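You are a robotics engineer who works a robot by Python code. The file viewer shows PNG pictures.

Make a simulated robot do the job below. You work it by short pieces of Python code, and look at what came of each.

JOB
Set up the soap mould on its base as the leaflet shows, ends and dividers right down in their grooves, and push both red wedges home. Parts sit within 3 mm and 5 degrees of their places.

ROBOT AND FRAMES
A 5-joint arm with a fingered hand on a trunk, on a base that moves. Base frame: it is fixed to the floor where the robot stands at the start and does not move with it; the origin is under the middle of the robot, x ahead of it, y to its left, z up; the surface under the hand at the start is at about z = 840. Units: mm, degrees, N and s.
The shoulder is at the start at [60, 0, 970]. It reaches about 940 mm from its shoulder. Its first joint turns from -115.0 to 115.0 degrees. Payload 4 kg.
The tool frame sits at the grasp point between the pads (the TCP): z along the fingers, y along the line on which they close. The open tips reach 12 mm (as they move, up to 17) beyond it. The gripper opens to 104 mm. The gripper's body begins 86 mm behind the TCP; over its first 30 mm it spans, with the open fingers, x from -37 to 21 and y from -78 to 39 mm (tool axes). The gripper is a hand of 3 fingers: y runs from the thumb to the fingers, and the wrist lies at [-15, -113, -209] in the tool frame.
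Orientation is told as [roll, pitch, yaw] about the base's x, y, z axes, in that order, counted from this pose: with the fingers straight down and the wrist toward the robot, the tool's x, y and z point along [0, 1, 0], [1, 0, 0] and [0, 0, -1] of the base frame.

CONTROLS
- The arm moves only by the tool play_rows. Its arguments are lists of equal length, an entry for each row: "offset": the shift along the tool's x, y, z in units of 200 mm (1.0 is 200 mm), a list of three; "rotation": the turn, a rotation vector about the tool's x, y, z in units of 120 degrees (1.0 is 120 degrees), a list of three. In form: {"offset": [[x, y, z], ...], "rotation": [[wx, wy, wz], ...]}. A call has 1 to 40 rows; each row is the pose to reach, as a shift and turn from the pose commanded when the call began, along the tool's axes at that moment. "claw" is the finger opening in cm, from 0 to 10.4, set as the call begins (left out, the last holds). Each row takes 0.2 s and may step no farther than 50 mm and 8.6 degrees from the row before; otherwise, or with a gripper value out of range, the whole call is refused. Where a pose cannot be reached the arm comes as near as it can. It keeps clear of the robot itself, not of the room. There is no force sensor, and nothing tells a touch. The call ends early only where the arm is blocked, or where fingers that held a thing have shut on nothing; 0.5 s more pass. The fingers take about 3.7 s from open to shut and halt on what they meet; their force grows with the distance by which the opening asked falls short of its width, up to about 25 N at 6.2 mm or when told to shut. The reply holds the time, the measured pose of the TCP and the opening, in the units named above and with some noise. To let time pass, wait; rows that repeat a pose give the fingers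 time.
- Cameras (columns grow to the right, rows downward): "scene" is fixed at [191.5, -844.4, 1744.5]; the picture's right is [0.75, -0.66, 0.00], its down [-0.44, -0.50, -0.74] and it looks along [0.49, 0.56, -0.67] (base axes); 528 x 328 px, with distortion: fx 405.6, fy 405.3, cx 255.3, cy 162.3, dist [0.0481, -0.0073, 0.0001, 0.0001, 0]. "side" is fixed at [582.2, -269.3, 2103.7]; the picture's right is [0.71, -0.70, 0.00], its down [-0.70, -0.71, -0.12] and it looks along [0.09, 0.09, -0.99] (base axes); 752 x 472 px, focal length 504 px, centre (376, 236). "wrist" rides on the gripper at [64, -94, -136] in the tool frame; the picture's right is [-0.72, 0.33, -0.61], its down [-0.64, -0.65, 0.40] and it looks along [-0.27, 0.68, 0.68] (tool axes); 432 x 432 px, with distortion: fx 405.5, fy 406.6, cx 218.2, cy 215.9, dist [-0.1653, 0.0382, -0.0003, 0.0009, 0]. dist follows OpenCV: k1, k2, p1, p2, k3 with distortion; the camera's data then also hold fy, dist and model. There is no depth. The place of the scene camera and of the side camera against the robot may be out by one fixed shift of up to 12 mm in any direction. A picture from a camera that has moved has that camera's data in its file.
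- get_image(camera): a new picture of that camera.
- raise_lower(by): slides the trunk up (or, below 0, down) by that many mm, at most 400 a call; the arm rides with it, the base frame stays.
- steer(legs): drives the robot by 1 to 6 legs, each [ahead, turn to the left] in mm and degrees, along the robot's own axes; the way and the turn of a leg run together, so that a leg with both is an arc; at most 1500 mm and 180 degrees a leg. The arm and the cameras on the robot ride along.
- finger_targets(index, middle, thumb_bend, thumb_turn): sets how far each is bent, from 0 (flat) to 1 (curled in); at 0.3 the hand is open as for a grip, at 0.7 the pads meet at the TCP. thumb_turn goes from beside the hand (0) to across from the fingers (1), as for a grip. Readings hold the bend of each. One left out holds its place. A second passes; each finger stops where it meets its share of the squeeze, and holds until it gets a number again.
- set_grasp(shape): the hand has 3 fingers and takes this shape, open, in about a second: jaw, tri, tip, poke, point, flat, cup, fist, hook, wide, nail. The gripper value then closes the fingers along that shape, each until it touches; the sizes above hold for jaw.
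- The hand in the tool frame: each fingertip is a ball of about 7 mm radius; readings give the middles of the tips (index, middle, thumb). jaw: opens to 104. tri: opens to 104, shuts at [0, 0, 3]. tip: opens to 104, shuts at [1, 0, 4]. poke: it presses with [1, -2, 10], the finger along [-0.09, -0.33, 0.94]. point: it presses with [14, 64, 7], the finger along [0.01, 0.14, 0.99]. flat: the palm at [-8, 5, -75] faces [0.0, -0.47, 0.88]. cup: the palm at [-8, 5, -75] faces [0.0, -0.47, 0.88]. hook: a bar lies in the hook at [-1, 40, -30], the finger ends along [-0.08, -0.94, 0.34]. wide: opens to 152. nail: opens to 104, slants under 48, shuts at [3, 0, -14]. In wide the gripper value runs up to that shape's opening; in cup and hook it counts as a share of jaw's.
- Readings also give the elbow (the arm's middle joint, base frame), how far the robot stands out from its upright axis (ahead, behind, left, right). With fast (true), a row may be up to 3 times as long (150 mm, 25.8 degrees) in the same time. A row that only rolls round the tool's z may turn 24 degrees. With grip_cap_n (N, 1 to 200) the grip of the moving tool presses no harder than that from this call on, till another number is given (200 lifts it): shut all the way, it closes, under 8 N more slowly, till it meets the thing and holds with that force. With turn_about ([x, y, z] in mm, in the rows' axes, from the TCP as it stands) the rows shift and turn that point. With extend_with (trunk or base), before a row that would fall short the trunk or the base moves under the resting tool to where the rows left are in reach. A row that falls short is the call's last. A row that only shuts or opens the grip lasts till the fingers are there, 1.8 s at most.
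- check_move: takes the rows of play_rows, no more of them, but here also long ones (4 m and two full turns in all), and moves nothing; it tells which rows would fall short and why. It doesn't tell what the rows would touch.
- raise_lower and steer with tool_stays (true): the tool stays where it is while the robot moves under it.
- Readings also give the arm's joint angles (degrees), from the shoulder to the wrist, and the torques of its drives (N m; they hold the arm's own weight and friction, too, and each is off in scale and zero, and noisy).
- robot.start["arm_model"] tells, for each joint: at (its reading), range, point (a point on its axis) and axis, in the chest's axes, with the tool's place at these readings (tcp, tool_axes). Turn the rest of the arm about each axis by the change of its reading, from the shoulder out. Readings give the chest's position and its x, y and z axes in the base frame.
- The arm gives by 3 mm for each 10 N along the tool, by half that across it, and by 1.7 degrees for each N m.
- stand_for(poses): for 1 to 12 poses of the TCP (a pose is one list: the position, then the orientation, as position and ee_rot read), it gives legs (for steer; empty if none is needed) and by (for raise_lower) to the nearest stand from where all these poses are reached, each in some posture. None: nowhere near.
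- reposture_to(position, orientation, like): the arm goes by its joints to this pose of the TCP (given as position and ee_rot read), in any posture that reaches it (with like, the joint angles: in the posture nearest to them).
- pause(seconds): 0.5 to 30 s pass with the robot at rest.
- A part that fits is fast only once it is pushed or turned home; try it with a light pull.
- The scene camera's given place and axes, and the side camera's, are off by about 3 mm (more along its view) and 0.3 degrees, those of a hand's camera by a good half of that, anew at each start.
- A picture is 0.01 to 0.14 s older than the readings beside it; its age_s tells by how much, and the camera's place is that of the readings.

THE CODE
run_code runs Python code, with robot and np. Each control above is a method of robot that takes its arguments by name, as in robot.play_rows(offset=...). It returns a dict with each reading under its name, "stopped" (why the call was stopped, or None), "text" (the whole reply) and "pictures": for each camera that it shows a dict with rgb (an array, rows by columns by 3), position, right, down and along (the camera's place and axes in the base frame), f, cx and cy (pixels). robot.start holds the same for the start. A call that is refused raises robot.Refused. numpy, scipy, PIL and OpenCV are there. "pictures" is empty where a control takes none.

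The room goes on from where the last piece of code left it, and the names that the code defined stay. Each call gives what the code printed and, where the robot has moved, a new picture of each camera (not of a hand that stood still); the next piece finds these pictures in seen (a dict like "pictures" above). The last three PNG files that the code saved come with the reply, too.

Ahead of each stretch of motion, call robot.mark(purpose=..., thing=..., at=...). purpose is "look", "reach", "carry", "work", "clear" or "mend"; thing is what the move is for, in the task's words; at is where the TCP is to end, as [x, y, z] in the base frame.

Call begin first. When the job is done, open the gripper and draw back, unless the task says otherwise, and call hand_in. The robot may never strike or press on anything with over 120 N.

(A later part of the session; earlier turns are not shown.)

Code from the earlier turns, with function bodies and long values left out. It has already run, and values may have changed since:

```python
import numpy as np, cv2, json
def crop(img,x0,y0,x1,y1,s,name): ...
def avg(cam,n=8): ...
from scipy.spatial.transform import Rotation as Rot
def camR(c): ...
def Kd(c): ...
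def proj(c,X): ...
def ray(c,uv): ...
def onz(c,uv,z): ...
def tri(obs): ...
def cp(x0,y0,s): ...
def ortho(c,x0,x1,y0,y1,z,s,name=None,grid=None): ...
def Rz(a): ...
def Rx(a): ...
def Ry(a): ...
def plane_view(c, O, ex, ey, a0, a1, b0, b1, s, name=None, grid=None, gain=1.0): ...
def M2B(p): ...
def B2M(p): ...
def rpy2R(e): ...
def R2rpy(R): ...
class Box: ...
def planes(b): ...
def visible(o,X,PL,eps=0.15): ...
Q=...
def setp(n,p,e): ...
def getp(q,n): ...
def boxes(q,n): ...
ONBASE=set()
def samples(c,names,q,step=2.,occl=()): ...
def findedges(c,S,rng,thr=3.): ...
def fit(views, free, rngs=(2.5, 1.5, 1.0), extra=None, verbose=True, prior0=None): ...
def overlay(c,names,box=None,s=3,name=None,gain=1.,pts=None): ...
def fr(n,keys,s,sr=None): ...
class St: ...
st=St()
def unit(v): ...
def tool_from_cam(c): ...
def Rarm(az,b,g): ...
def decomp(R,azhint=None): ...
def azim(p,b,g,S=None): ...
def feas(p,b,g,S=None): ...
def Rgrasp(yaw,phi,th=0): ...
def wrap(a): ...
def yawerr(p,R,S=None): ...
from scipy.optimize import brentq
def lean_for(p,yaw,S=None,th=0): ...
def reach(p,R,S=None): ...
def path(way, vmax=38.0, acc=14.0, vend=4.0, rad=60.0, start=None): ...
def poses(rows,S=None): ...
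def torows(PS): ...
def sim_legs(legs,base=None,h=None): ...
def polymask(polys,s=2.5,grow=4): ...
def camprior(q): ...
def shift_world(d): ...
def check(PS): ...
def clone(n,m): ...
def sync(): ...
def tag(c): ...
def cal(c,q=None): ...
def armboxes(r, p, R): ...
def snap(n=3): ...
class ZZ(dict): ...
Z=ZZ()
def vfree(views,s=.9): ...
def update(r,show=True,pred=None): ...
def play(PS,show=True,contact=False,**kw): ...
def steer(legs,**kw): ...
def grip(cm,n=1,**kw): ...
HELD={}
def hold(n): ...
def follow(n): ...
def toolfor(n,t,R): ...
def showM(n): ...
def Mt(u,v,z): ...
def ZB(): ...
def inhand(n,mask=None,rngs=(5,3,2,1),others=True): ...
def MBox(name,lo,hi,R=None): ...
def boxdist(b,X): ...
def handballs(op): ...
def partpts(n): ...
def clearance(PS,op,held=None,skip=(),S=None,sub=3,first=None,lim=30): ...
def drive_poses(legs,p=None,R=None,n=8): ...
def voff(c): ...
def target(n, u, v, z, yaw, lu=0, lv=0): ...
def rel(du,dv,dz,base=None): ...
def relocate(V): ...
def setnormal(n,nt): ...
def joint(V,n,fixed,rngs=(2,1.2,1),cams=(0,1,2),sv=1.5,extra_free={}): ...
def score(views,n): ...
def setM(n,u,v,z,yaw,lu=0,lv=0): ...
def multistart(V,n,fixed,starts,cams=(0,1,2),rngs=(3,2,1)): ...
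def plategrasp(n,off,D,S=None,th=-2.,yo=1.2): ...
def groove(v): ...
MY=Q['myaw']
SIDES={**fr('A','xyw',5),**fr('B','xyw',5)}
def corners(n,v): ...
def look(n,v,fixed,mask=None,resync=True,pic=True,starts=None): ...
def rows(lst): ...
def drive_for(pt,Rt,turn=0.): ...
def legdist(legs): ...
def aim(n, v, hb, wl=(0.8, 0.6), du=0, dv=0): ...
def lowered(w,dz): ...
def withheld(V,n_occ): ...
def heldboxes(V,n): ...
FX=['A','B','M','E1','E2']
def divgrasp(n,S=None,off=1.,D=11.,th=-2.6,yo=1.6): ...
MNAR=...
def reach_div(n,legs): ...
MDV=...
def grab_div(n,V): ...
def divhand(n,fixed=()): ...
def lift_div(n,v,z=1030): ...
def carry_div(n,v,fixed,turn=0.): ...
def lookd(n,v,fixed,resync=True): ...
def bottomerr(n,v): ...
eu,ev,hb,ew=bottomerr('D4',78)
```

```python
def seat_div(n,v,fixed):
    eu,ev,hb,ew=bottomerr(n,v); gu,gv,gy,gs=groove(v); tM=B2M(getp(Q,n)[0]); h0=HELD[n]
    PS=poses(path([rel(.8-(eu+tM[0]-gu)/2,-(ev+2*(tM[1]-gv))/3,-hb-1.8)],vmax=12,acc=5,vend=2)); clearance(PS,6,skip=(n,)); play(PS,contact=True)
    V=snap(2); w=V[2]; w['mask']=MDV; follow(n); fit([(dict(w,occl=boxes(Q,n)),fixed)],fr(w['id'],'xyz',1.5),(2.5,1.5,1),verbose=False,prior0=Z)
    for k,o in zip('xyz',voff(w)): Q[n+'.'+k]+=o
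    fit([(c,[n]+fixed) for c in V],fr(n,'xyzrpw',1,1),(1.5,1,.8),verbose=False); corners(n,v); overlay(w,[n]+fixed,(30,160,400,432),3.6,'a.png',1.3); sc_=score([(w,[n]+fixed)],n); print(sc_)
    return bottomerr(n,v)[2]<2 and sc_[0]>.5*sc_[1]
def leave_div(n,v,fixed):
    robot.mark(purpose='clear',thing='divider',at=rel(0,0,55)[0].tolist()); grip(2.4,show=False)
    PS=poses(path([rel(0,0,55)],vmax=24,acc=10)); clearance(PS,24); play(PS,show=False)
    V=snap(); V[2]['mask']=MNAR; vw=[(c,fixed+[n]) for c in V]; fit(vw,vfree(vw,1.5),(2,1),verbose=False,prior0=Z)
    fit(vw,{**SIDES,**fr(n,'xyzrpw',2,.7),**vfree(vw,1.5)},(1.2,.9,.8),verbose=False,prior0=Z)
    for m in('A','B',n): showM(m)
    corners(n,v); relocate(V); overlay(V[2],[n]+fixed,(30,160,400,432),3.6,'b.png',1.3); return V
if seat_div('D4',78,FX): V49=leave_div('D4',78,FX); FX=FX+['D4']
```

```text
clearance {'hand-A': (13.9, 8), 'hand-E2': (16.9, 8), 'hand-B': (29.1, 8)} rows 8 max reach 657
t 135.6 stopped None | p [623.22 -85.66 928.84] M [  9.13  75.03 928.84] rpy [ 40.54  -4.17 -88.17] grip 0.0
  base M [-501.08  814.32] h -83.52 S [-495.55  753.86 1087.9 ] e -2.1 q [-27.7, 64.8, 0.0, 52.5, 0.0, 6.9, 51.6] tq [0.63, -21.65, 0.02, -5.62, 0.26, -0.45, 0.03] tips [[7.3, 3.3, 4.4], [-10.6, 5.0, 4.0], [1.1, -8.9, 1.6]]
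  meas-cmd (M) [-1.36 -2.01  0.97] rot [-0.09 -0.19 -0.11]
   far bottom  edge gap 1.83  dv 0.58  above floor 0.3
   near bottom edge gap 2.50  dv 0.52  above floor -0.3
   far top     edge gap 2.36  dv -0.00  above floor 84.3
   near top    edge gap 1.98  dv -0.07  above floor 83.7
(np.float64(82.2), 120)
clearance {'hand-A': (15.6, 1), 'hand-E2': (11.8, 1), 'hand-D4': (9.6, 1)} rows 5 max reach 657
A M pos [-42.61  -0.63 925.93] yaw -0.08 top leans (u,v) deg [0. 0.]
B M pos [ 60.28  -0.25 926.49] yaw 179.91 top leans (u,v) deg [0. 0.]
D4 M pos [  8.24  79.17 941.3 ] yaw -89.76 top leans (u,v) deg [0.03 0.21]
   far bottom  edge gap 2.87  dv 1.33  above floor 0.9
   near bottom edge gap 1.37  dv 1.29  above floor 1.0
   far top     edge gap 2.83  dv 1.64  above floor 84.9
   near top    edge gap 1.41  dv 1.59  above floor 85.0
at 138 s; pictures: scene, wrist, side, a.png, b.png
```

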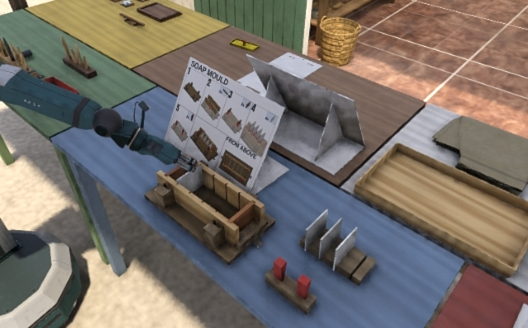

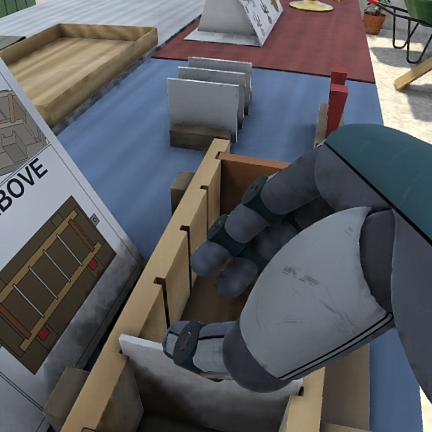

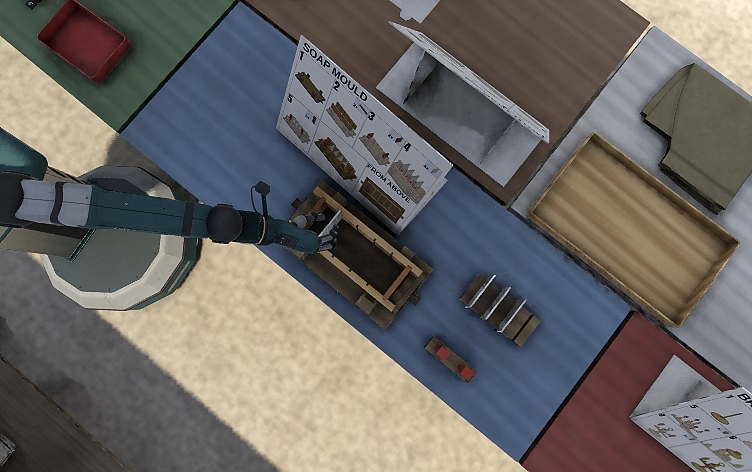

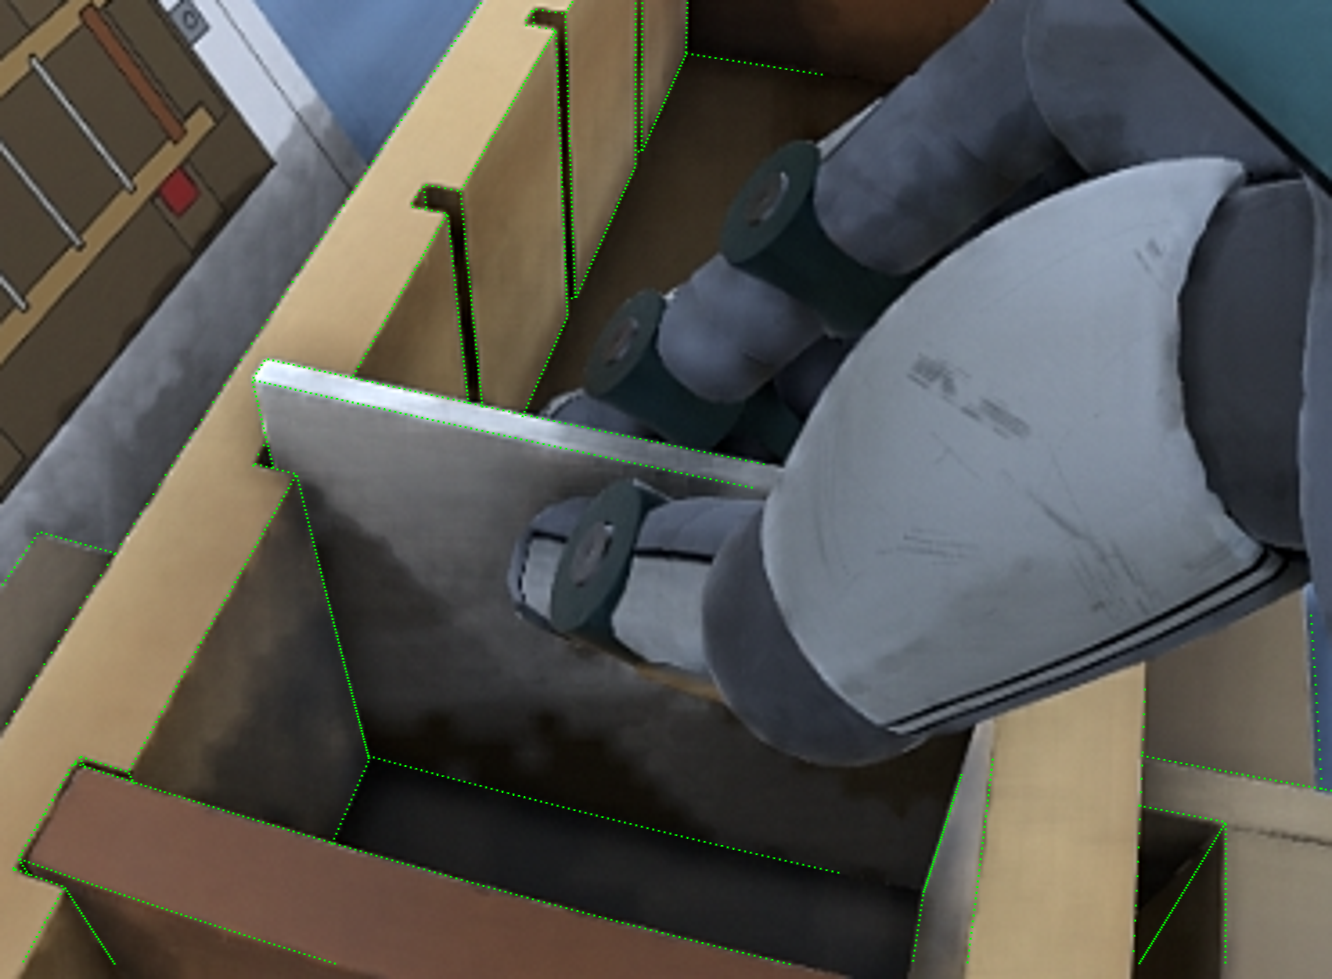

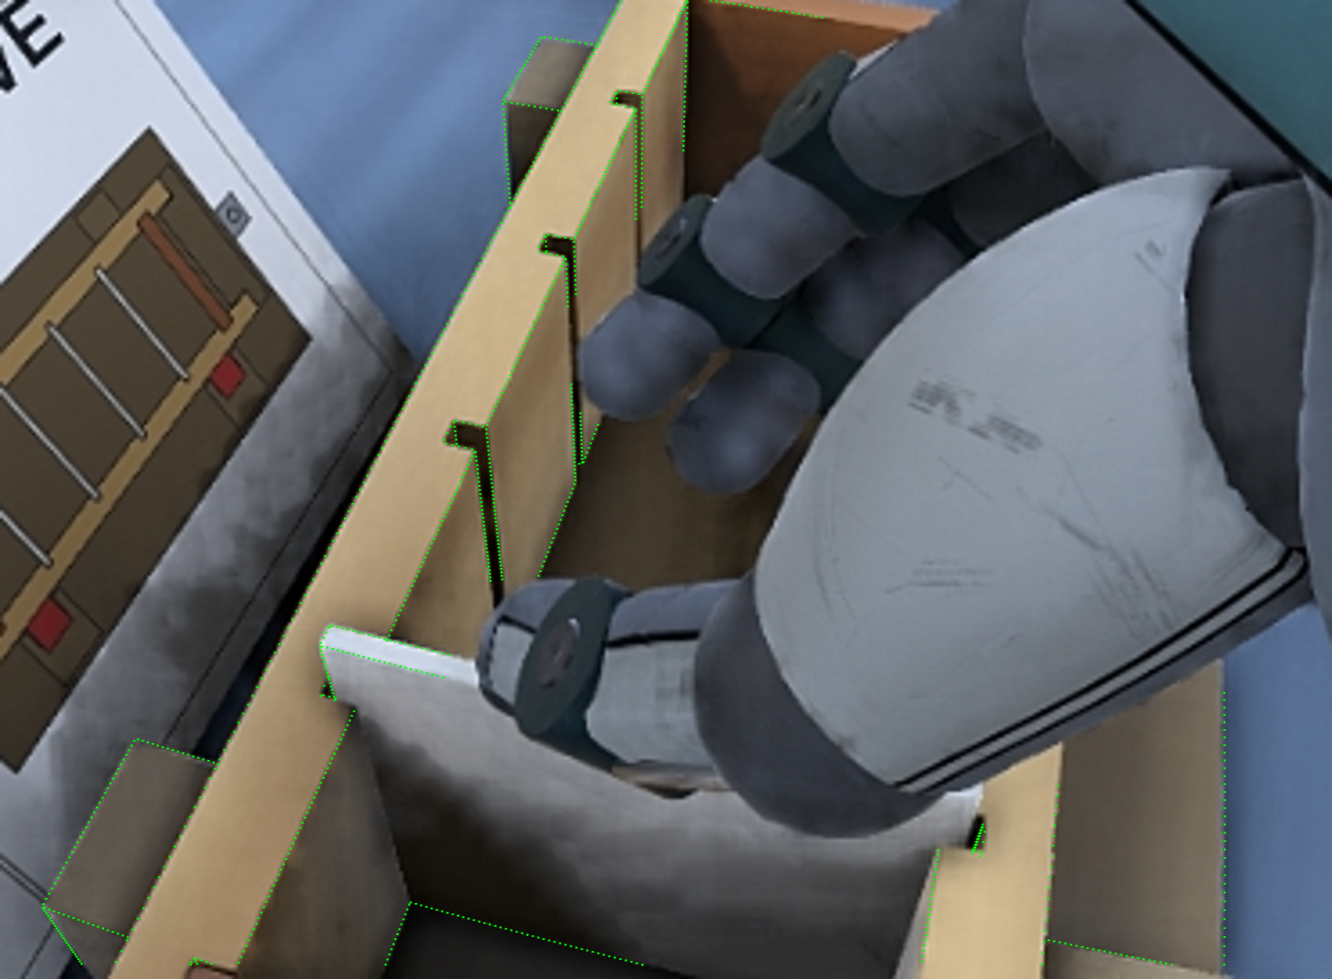

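```python
def settle(n,v):
    tM=B2M(getp(Q,n)[0]); dz=tM[2]-ZB()-Q['DH']; setM(n,tM[0]+.3*dz,tM[1]-.7*dz,ZB()+Q['DH'],wrap(Q[n+'.w']-MY)); ONBASE.add(n)
settle('D4',78)
def divgrasp(n,S=None,off=1.,D=11.,th=-3.2,yo=1.4):
    t,R=getp(Q,n); bt=t-R[:,2]*(Q['DH']-12); Ru=Rz(MY-90); p=bt+[0,0,Q['DH']-12-D]+Ru@[yo,off,0]
    f=brentq(lambda f:yawerr(p,Ru@Rgrasp(0,f,th),S),-70,70); return p,Ru@Rgrasp(0,f,th),f
def legs_to_div(n,want=668):
    def g(d): S=sim_legs([[d,0]])[2]; p,R,f=divgrasp(n,S); return reach(p,R,S)-want
    v0=B2M(np.r_[st.base,0])[1]-(B2M(getp(Q,n)[0])[1]+695); return [[brentq(g,v0-70,v0+70),0]]
legs=legs_to_div('D3'); print(legs)
V50=reach_div('D3',legs); p,R,f=divgrasp('D3'); res=clearance([(p,R)],24)
assert min(x[0] for x in res.values())>3 and np.linalg.norm(voff(V50[2]))<3.5
V51=grab_div('D3',V50)
```

```text
[[499.6358061772622, 0]]
clearance {'hand-D4': (31.6, 1), 'hand-B': (47.0, 4), 'hand-E1': (41.1, 3), 'hand-D1': (45.7, 7), 'hand-D2': (44.7, 7), 'hand-D3': (43.2, 7)} rows 8 max reach 656
leg 360.3155764601473
t 141.1 stopped None | p [ 735.   -565.96  984.18] M [  65.68 -414.85  984.18] rpy [ 40.46  -4.03 -88.24] grip 23.5
  base M [-443.61  321.77] h -83.53 S [-437.2   261.91 1088.8 ] e -0.6 q [-27.7, 60.2, 0.0, 52.1, 0.0, 11.9, 51.7] tq [1.38, -22.83, 0.16, -6.19, 0.29, -0.8, 0.01] tips [[5.6, 19.4, 4.1], [-11.0, 19.2, 4.0], [-0.7, -20.1, 2.5]]
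lean 41.28030208731709
clearance {'hand-D3': (16.2, 6), 'hand-D2': (26.3, 6)} rows 6 max reach 671
t 142.7 stopped None | p [ 787.08 -536.96  951.4 ] M [ 120.71 -391.95  951.4 ] rpy [ 41.34  -2.46 -85.48] grip 23.5
  base M [-443.62  321.72] h -83.54 S [-437.94  261.26 1088.7 ] e -1.9 q [-31.6, 67.3, 0.0, 43.7, 0.0, 14.0, 53.7] tq [1.19, -23.33, 0.04, -6.91, 0.25, -0.75, -0.03] tips [[5.6, 19.4, 4.1], [-11.0, 19.2, 4.0], [-0.7, -20.1, 2.5]]
  meas-cmd (M) [ 0.56 -0.78  1.15] rot [-0.06 -0.02  0.12]
v57.x=-0.15(0.08) v57.y=1.04(0.07) v57.z=1.01(0.21)
n,med|r| [(164, 0.18)]
clearance {'hand-D2': (7.8, 1), 'hand-D3': (5.1, 1)} rows 1 max reach 671
t 145.5 stopped None | p [ 786.89 -537.59  916.88] M [ 120.45 -392.56  916.88] rpy [ 41.33  -2.44 -85.47] grip 0.1
  base M [-443.57  321.66] h -83.53 S [-438.24  260.93 1088.7 ] e -2.6 q [-31.6, 70.7, 0.0, 42.9, 0.0, 11.4, 53.7] tq [0.75, -23.68, 0.2, -6.38, 0.26, -0.77, 0.0] tips [[5.6, 4.4, 3.0], [-10.9, 4.8, 3.2], [-0.2, -9.2, 2.5]]
  meas-cmd (M) [-0.02 -0.73 -0.44] rot [-0.03  0.12  0.12]
[(112.0, 140), (112.0, 140), (48.2, 128), (57.1, 146), (71.6, 134), (54.7, 142)]
in hand [  7.06   0.77 -10.33] normal in tool [0.0034, 0.9968, 0.0801] up [0.665, 0.0576, -0.7447]
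D3 M pos [ 118.93 -392.75  929.32] yaw -88.81 top leans (u,v) deg [ 0.41 -0.88]
at 146 s; pictures: scene, wrist, side, a.png
```

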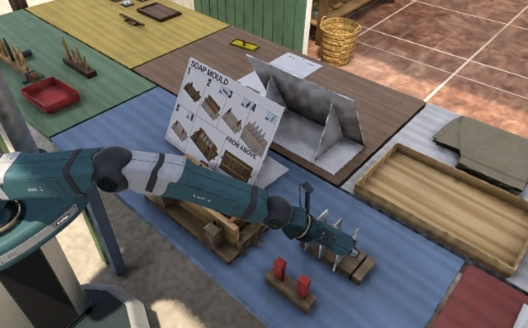

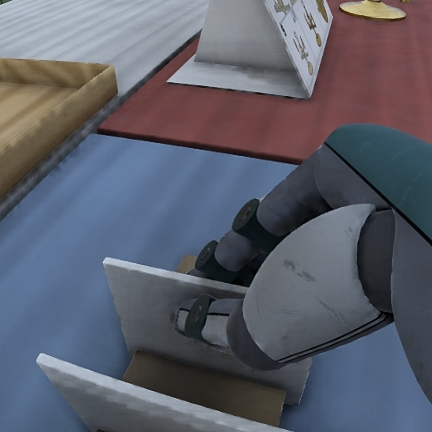

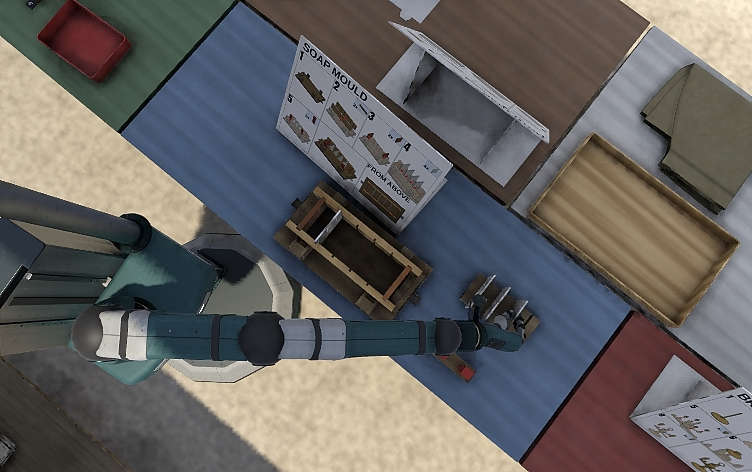

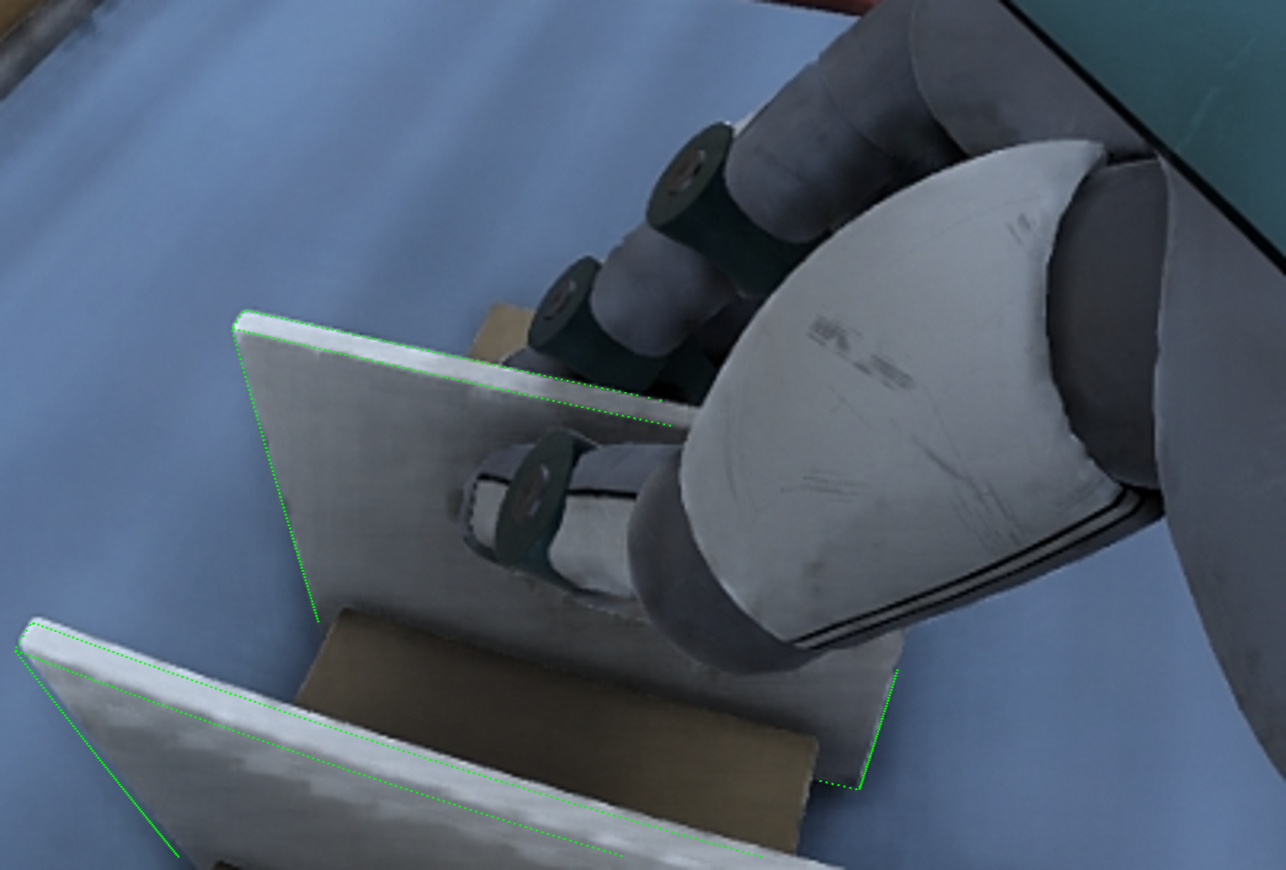

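```python
V52=lift_div('D3',26,1036)
V53=carry_div('D3',26,FX); print(bottomerr('D3',26))
```

```text
clearance {'hand-D2': (14.9, 1)} rows 14 max reach 673
t 148.7 stopped None | p [ 701.71 -451.1  1035.64] M [  45.63 -296.96 1035.64] rpy [ 41.37  -2.43 -85.56] grip 0.1
  base M [-443.62  321.67] h -83.53 S [-437.8   261.32 1088.7 ] e -1.7 q [-31.5, 36.8, 0.0, 86.0, 0.0, 2.1, 53.7] tq [0.63, -18.31, 0.23, -6.37, 0.28, -0.71, 0.06] tips [[4.1, 3.8, 3.6], [-11.4, 6.1, 3.4], [-1.1, -9.5, 2.3]]
  meas-cmd (M) [ 0.52 -1.3  -0.96] rot [-0.03  0.07  0.04]
[(171.4, 185)]
in hand [ 6.29  1.12 -9.84] normal in tool [0.015, 0.9955, 0.0933] up [0.6733, 0.0589, -0.737]
D3 M pos [  43.83 -297.52 1047.22] yaw -87.90 top leans (u,v) deg [ 1.01 -0.98]
[[np.float64(-372.5813232476777), 0.0]] [-485.6   691.88    0.  ] -83.53125222453122 reach 587.7180501613168
clearance {'D3-D1': (37.0, 1), 'D3-W1': (44.4, 1), 'D3-A': (37.9, 8), 'D3-B': (36.5, 4), 'D3-E1': (36.4, 4), 'D3-D4': (22.1, 8)} rows 8 max reach 557
leg 358.7780555279171
t 151.2 stopped None | p [ 616.51  -88.23 1035.08] M [   2.17   73.23 1035.08] rpy [ 41.4   -2.35 -85.73] grip 0.1
  base M [-487.88  692.03] h -83.65 S [-481.02  632.57 1088.8 ] e 0.4 q [-31.5, 36.9, 0.0, 86.0, 0.0, 2.2, 53.7] tq [0.21, -19.68, 0.16, -6.04, 0.24, -0.81, 0.07] tips [[4.1, 3.8, 3.6], [-10.9, 6.0, 4.2], [-1.1, -9.5, 2.3]]
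[(156.5, 178)]
in hand [ 6.13  1.03 -9.75] normal in tool [0.0798, 0.9889, 0.125] up [0.6676, 0.0401, -0.7435]
D3 M pos [   0.29   72.75 1046.47] yaw -84.06 top leans (u,v) deg [0.52 0.03]
yaw error 3.8013040460592435
(np.float64(-9.340031900452937), np.float64(47.140962608684845), np.float64(106.1136067076527), np.float64(5.723051414026315))
at 151 s; pictures: scene, wrist, side, a.png
```

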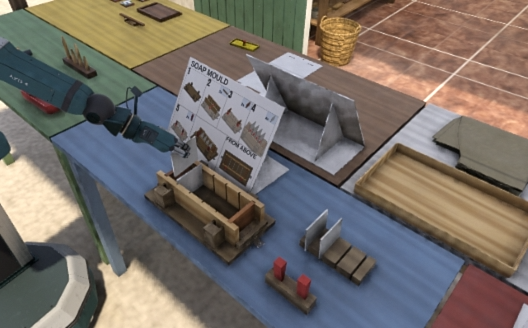

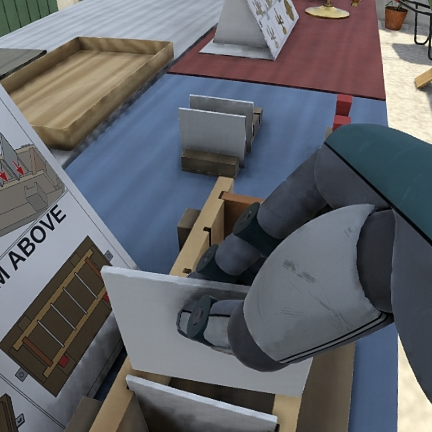

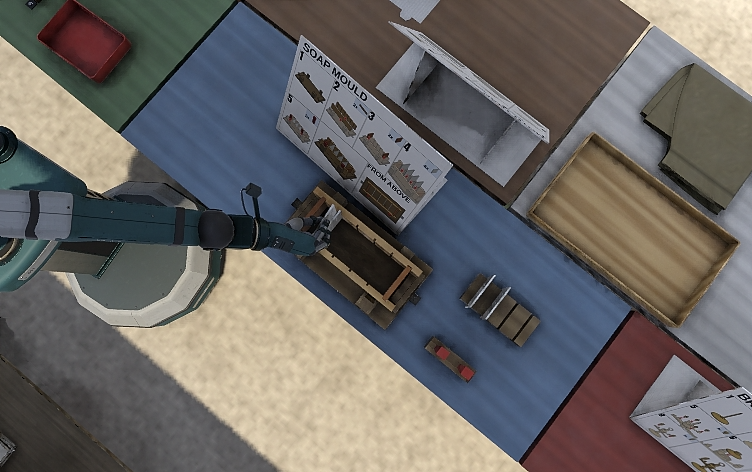

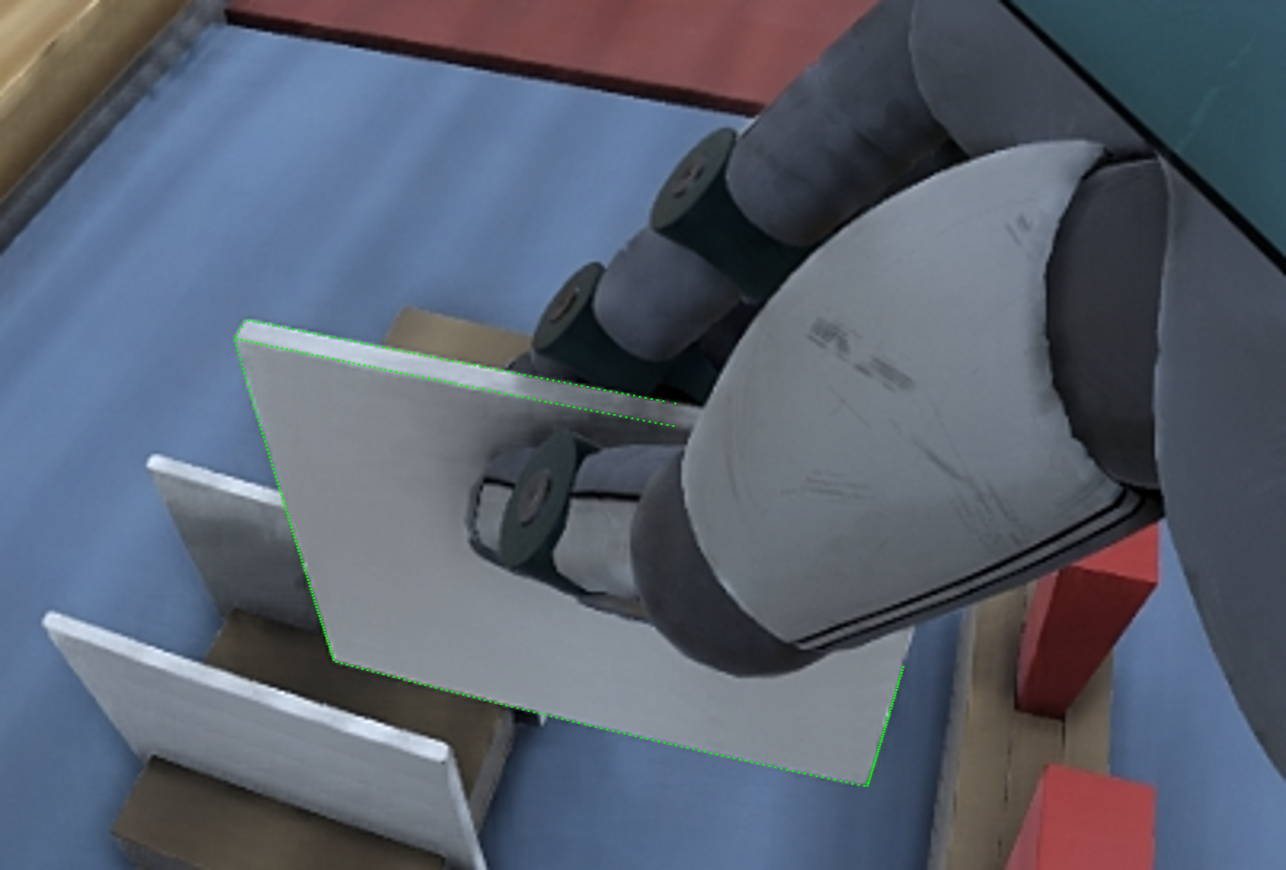

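```python
for i in range(2):
    r=robot.pause(seconds=0.6); update(r,False,pred=st.p); V=divhand('D3'); print(r['fingertips'],r['bend'],r['grip_width'],target('D3',9,26,1030,-89.8)[1])
overlay(V[2],['D3']+FX,(30,160,432,432),3.2,'a.png',1.1)
```

```text
[(155.7, 178)]
in hand [ 6.12  0.99 -9.84] normal in tool [0.0812, 0.9888, 0.1254] up [0.6669, 0.0396, -0.7441]
D3 M pos [   0.68   73.72 1046.66] yaw -83.84 top leans (u,v) deg [0.57 0.23]
[[4.1, 3.8, 3.6], [-10.9, 6.0, 4.2], [-1.1, -9.5, 2.3]] [0.7, 0.7, 0.68, 1.0] 0.1 3.8790630015035106
[(153.3, 177)]
in hand [ 6.12  0.98 -9.85] normal in tool [0.0812, 0.9888, 0.1253] up [0.667, 0.0395, -0.744]
D3 M pos [   0.82   74.01 1046.67] yaw -83.85 top leans (u,v) deg [0.58 0.23]
[[4.1, 3.8, 3.6], [-10.9, 6.0, 4.2], [-1.1, -9.5, 2.3]] [0.7, 0.7, 0.68, 1.0] 0.1 3.8575851038092708
at 152 s; pictures: scene, wrist, side, a.png
```

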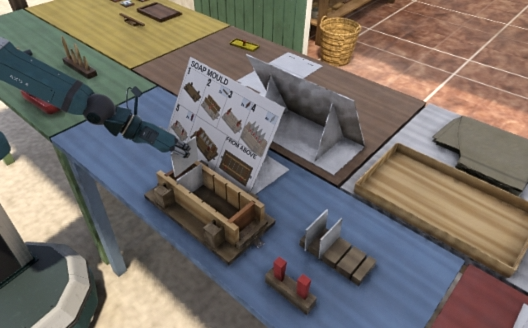

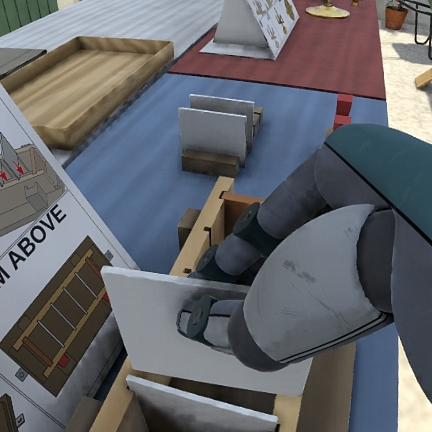

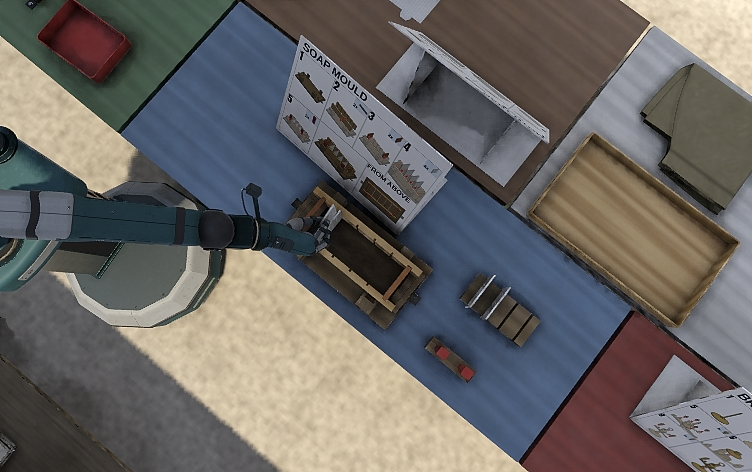

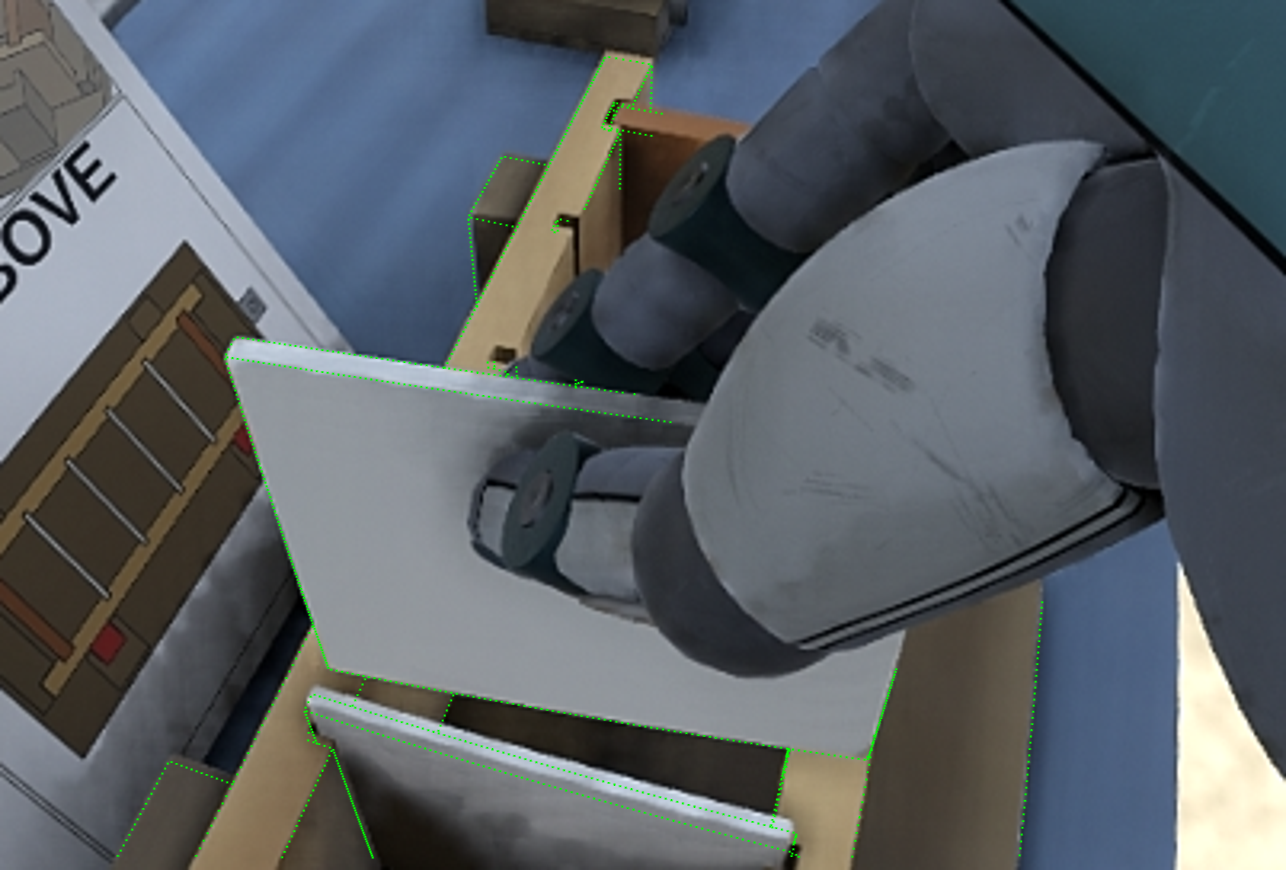

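```python
def carry_div(n,v,fixed,maxreach=676):
    gu,gv,gy,gs=groove(v); pt,Rt=toolfor(n,Mt(gu,gv,ZB()+Q['DH']),Rz(MY+gy)); legs=drive_for(pt,Rt)
    while reach(pt,Rt,sim_legs(legs)[2])>maxreach: legs[0][0]+=2
    print(legs,yawerr(pt,Rt,sim_legs(legs)[2]))
    PS,SS=drive_poses(legs); res=clearance(PS,6,n,S=SS,lim=50); print('leg',legdist(legs)); assert min([x[0] for x in res.values()]+[99])>12 and legdist(legs)>345
    steer(legs); V=divhand(n)
    w1,e=target(n,gu,gv,ZB()+Q['DH']+70+25,gy); print('yaw error',e)
    if abs(e)>1.8: return None
    w2=aim(n,v,70+4.5,du=-.6,dv=-1.2); PS=poses(path([(lowered(w2,27))+(15,),w2],vmax=20,acc=8)); res=clearance(PS,6,n); assert min([x[0] for x in res.values()]+[99])>3
    play(PS); return lookd(n,v,fixed)
sync(); V53=carry_div('D3',26,FX); print(bottomerr('D3',26))
```

```text
[[np.float64(-121.40213598125801), 0.0]] [-500.86  813.39    0.  ] -83.63131586129013 reach 697.0191513081365
[[np.float64(-97.40213598125801), 0.0]] 0.6257809347218881
clearance {'D3-A': (37.0, 7), 'D3-B': (36.7, 1), 'D3-D4': (21.8, 1), 'D3-E2': (35.9, 5)} rows 8 max reach 557
leg 367.2595435191398
t 153.7 stopped None | p [ 595.05    9.78 1035.86] M [  -8.03  173.05 1035.86] rpy [ 41.26  -2.51 -85.67] grip 0.1
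  base M [-498.75  792.01] h -83.63 S [-490.99  733.24 1089.5 ] e 2.0 q [-31.5, 36.9, 0.0, 85.9, 0.0, 2.3, 53.7] tq [1.21, -18.76, 0.19, -5.95, 0.28, -0.76, 0.01] tips [[4.1, 3.8, 3.6], [-10.9, 6.0, 4.2], [-1.1, -9.5, 2.3]]
[(159.1, 177)]
in hand [ 6.06  1.03 -9.8 ] normal in tool [0.0835, 0.9884, 0.1266] up [0.6662, 0.0391, -0.7447]
D3 M pos [  -9.95  172.59 1047.26] yaw -83.78 top leans (u,v) deg [0.57 0.24]
yaw error 0.6490167148275248
aim: lean [-0.59 -0.22] yaw err 0.09
clearance {'D3-D4': (19.4, 6), 'D3-A': (4.5, 11), 'D3-B': (5.4, 11)} rows 11 max reach 681
t 156.3 stopped None | p [ 629.54 -136.11 1003.27] M [   9.68   24.19 1003.27] rpy [ 42.41  -2.03 -91.59] grip 0.1
  base M [-498.81  791.92] h -83.63 S [-491.57  732.66 1089.3 ] e 1.0 q [-26.4, 66.2, 0.0, 37.8, 0.0, 20.7, 55.0] tq [0.79, -24.02, 0.25, -6.78, 0.27, -0.85, 0.06] tips [[4.1, 3.8, 3.6], [-10.9, 6.0, 4.2], [-1.1, -9.5, 2.3]]
  meas-cmd (M) [ 0.14 -0.35 -0.43] rot [-0.09 -0.03  0.05]
[(165.0, 180)]
in hand [  6.12   0.99 -10.  ] normal in tool [0.0654, 0.9895, 0.1286] up [0.6629, 0.0532, -0.7468]
D3 M pos [   7.39   23.92 1014.8 ] yaw -90.34 top leans (u,v) deg [-0.96 -0.9 ]
D3.x=626.95(0.24) D3.y=-135.59(0.20) D3.z=1013.91(0.25) D3.r=0.95(0.17) D3.p=0.90(0.09) D3.w=-83.83(0.14) v64.x=-0.35(0.05) v64.y=1.04(0.10) v64.z=-0.89(0.13)
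n,med|r| [(565, 0.12)]
in hand [  6.12   0.99 -10.  ] normal in tool [0.0654, 0.9895, 0.1286] up [0.6629, 0.0532, -0.7468]
D3 M pos [   7.16   25.   1013.91] yaw -90.34 top leans (u,v) deg [-0.96 -0.9 ]
   far bottom  edge gap 2.43  dv 0.28  above floor 74.4
   near bottom edge gap 1.81  dv 1.23  above floor 72.8
   far top     edge gap 3.83  dv -1.04  above floor 158.3
   near top    edge gap 0.41  dv -0.08  above floor 156.8
(np.float64(-0.3093921187758024), np.float64(0.7527807611293582), np.float64(73.5684728437302), np.float64(-0.5611793468256394))
at 156 s; pictures: scene, wrist, side, a.png
```

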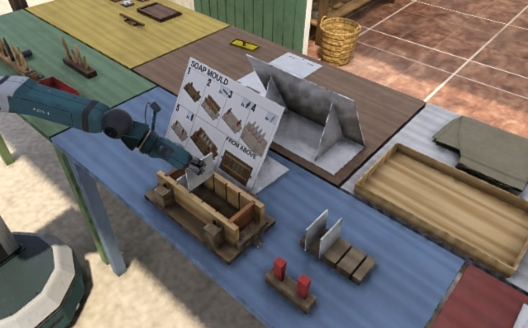

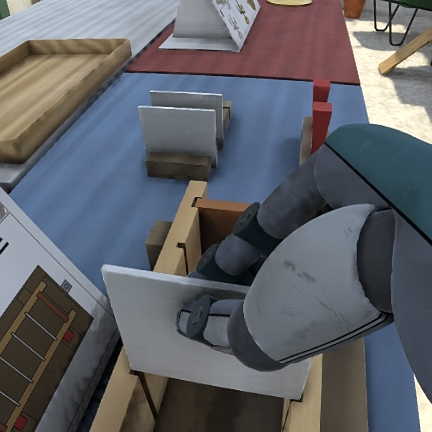

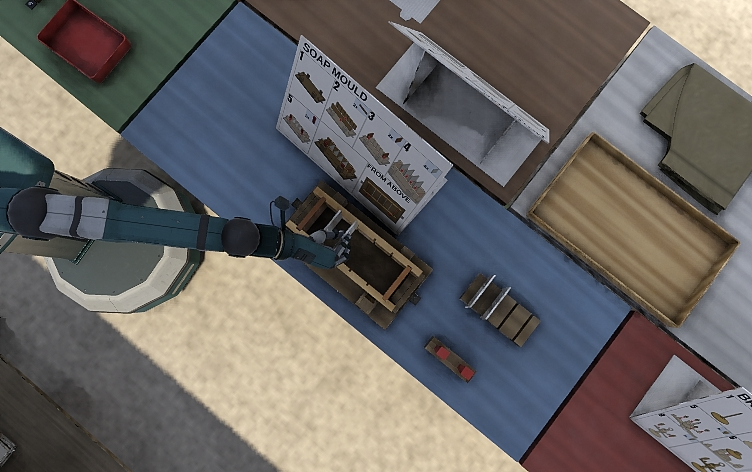

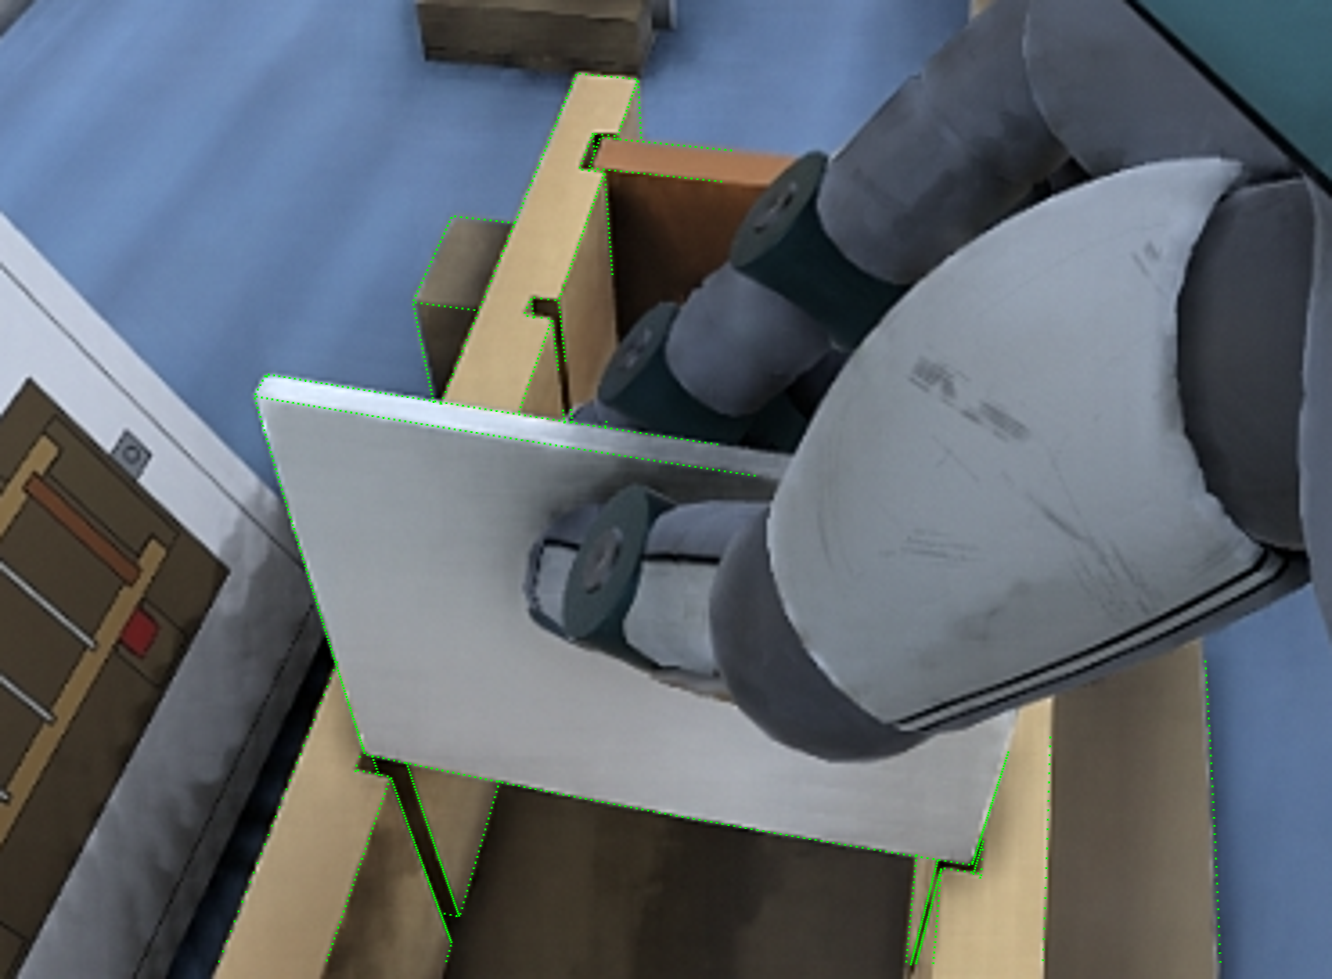

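```python
def enter_div(n,v,fixed,k=1.):
    eu,ev,hb,ew=bottomerr(n,v); h0=HELD[n]; du=-.6*eu; dv=-k*ev; z=69.5-hb
    play(rows([rel(du,dv,-.4),rel(du,dv,z+1),rel(du,dv,z-1.5),rel(du,dv,z-5)]),show=False,contact=True)
    V=lookd(n,v,fixed); e=bottomerr(n,v); turn=Rot.from_matrix(h0[1].T@HELD[n][1]).as_rotvec(degrees=True); print(e,'turned in hand',turn)
    t,R=getp(Q,n); top=max(B2M(t+R@[0,s*Q['DW'],-Q['DH']])[2]-ZB() for s in(1,-1))
    return top<67.8 and abs(e[1])<1.3 and abs(turn[0])<1
def finish_div(n,v):
    global FX
    if enter_div(n,v,FX,1.1) and seat_div(n,v,FX): V=leave_div(n,v,FX); settle(n,v); FX=FX+[n]; print('PLACED',n); return V
V54=finish_div('D3',26)
```

```text
[(155.1, 176)]
in hand [ 6.15  1.09 -9.66] normal in tool [0.0682, 0.9895, 0.1274] up [0.6643, 0.0502, -0.7458]
D3 M pos [   6.05   23.04 1004.21] yaw -90.31 top leans (u,v) deg [-0.89 -0.63]
D3.x=627.30(0.27) D3.y=-136.00(0.23) D3.z=1004.59(0.29) D3.r=0.87(0.18) D3.p=0.64(0.10) D3.w=-83.80(0.15) v65.x=1.22(0.05) v65.y=1.67(0.10) v65.z=0.39(0.12)
n,med|r| [(584, 0.14)]
in hand [ 6.16  1.1  -9.65] normal in tool [0.0681, 0.9895, 0.1273] up [0.6645, 0.0502, -0.7456]
D3 M pos [   7.47   24.55 1004.59] yaw -90.31 top leans (u,v) deg [-0.88 -0.63]
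   far bottom  edge gap 2.24  dv -0.53  above floor 65.0
   near bottom edge gap 2.00  dv 0.37  above floor 63.5
   far top     edge gap 3.52  dv -1.46  above floor 148.9
   near top    edge gap 0.71  dv -0.56  above floor 147.5
(np.float64(-0.12005858954359105), np.float64(-0.08349334432591249), np.float64(64.23902805038438), np.float64(-0.5322943796752497)) turned in hand [-0.14 -0.15  0.07]
clearance {'hand-D4': (13.8, 8), 'hand-A': (10.6, 8), 'hand-B': (28.8, 8)} rows 8 max reach 678
t 160.1 stopped None | p [ 630.29 -135.13  929.03] M [ 10.54  25.07 929.03] rpy [ 42.59  -2.07 -91.52] grip 0.1
  base M [-498.89  792.08] h -83.62 S [-492.24  732.44 1089.3 ] e -0.0 q [-26.5, 71.8, 0.0, 39.0, 0.0, 13.8, 55.0] tq [0.6, -21.7, 0.2, -5.69, 0.3, -0.42, 0.01] tips [[4.1, 3.8, 3.6], [-10.9, 6.0, 4.2], [-1.1, -9.5, 2.3]]
  meas-cmd (M) [-0.54 -0.57  1.79] rot [ 0.05 -0.11 -0.14]
   far bottom  edge gap 1.54  dv 0.85  above floor 0.3
   near bottom edge gap 2.69  dv 0.46  above floor -1.0
   far top     edge gap 2.69  dv 1.31  above floor 84.2
   near top    edge gap 1.54  dv 0.92  above floor 82.9
(np.float64(69.0), 90)
clearance {'hand-A': (12.5, 1), 'hand-B': (29.7, 1), 'hand-D3': (9.0, 2), 'hand-D4': (8.9, 1)} rows 5 max reach 678
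A M pos [-42.73  -0.05 925.93] yaw -0.01 top leans (u,v) deg [0. 0.]
B M pos [ 60.39   0.36 926.49] yaw 179.86 top leans (u,v) deg [0. 0.]
D3 M pos [  8.4  27.5 940.1] yaw -89.80 top leans (u,v) deg [-0.68  0.19]
   far bottom  edge gap 1.72  dv 1.04  above floor 0.3
   near bottom edge gap 2.80  dv 1.09  above floor -0.8
   far top     edge gap 2.72  dv 1.32  above floor 84.3
   near top    edge gap 1.80  dv 1.38  above floor 83.2
PLACED D3
at 163 s; pictures: scene, wrist, side, a.png, b.png
```

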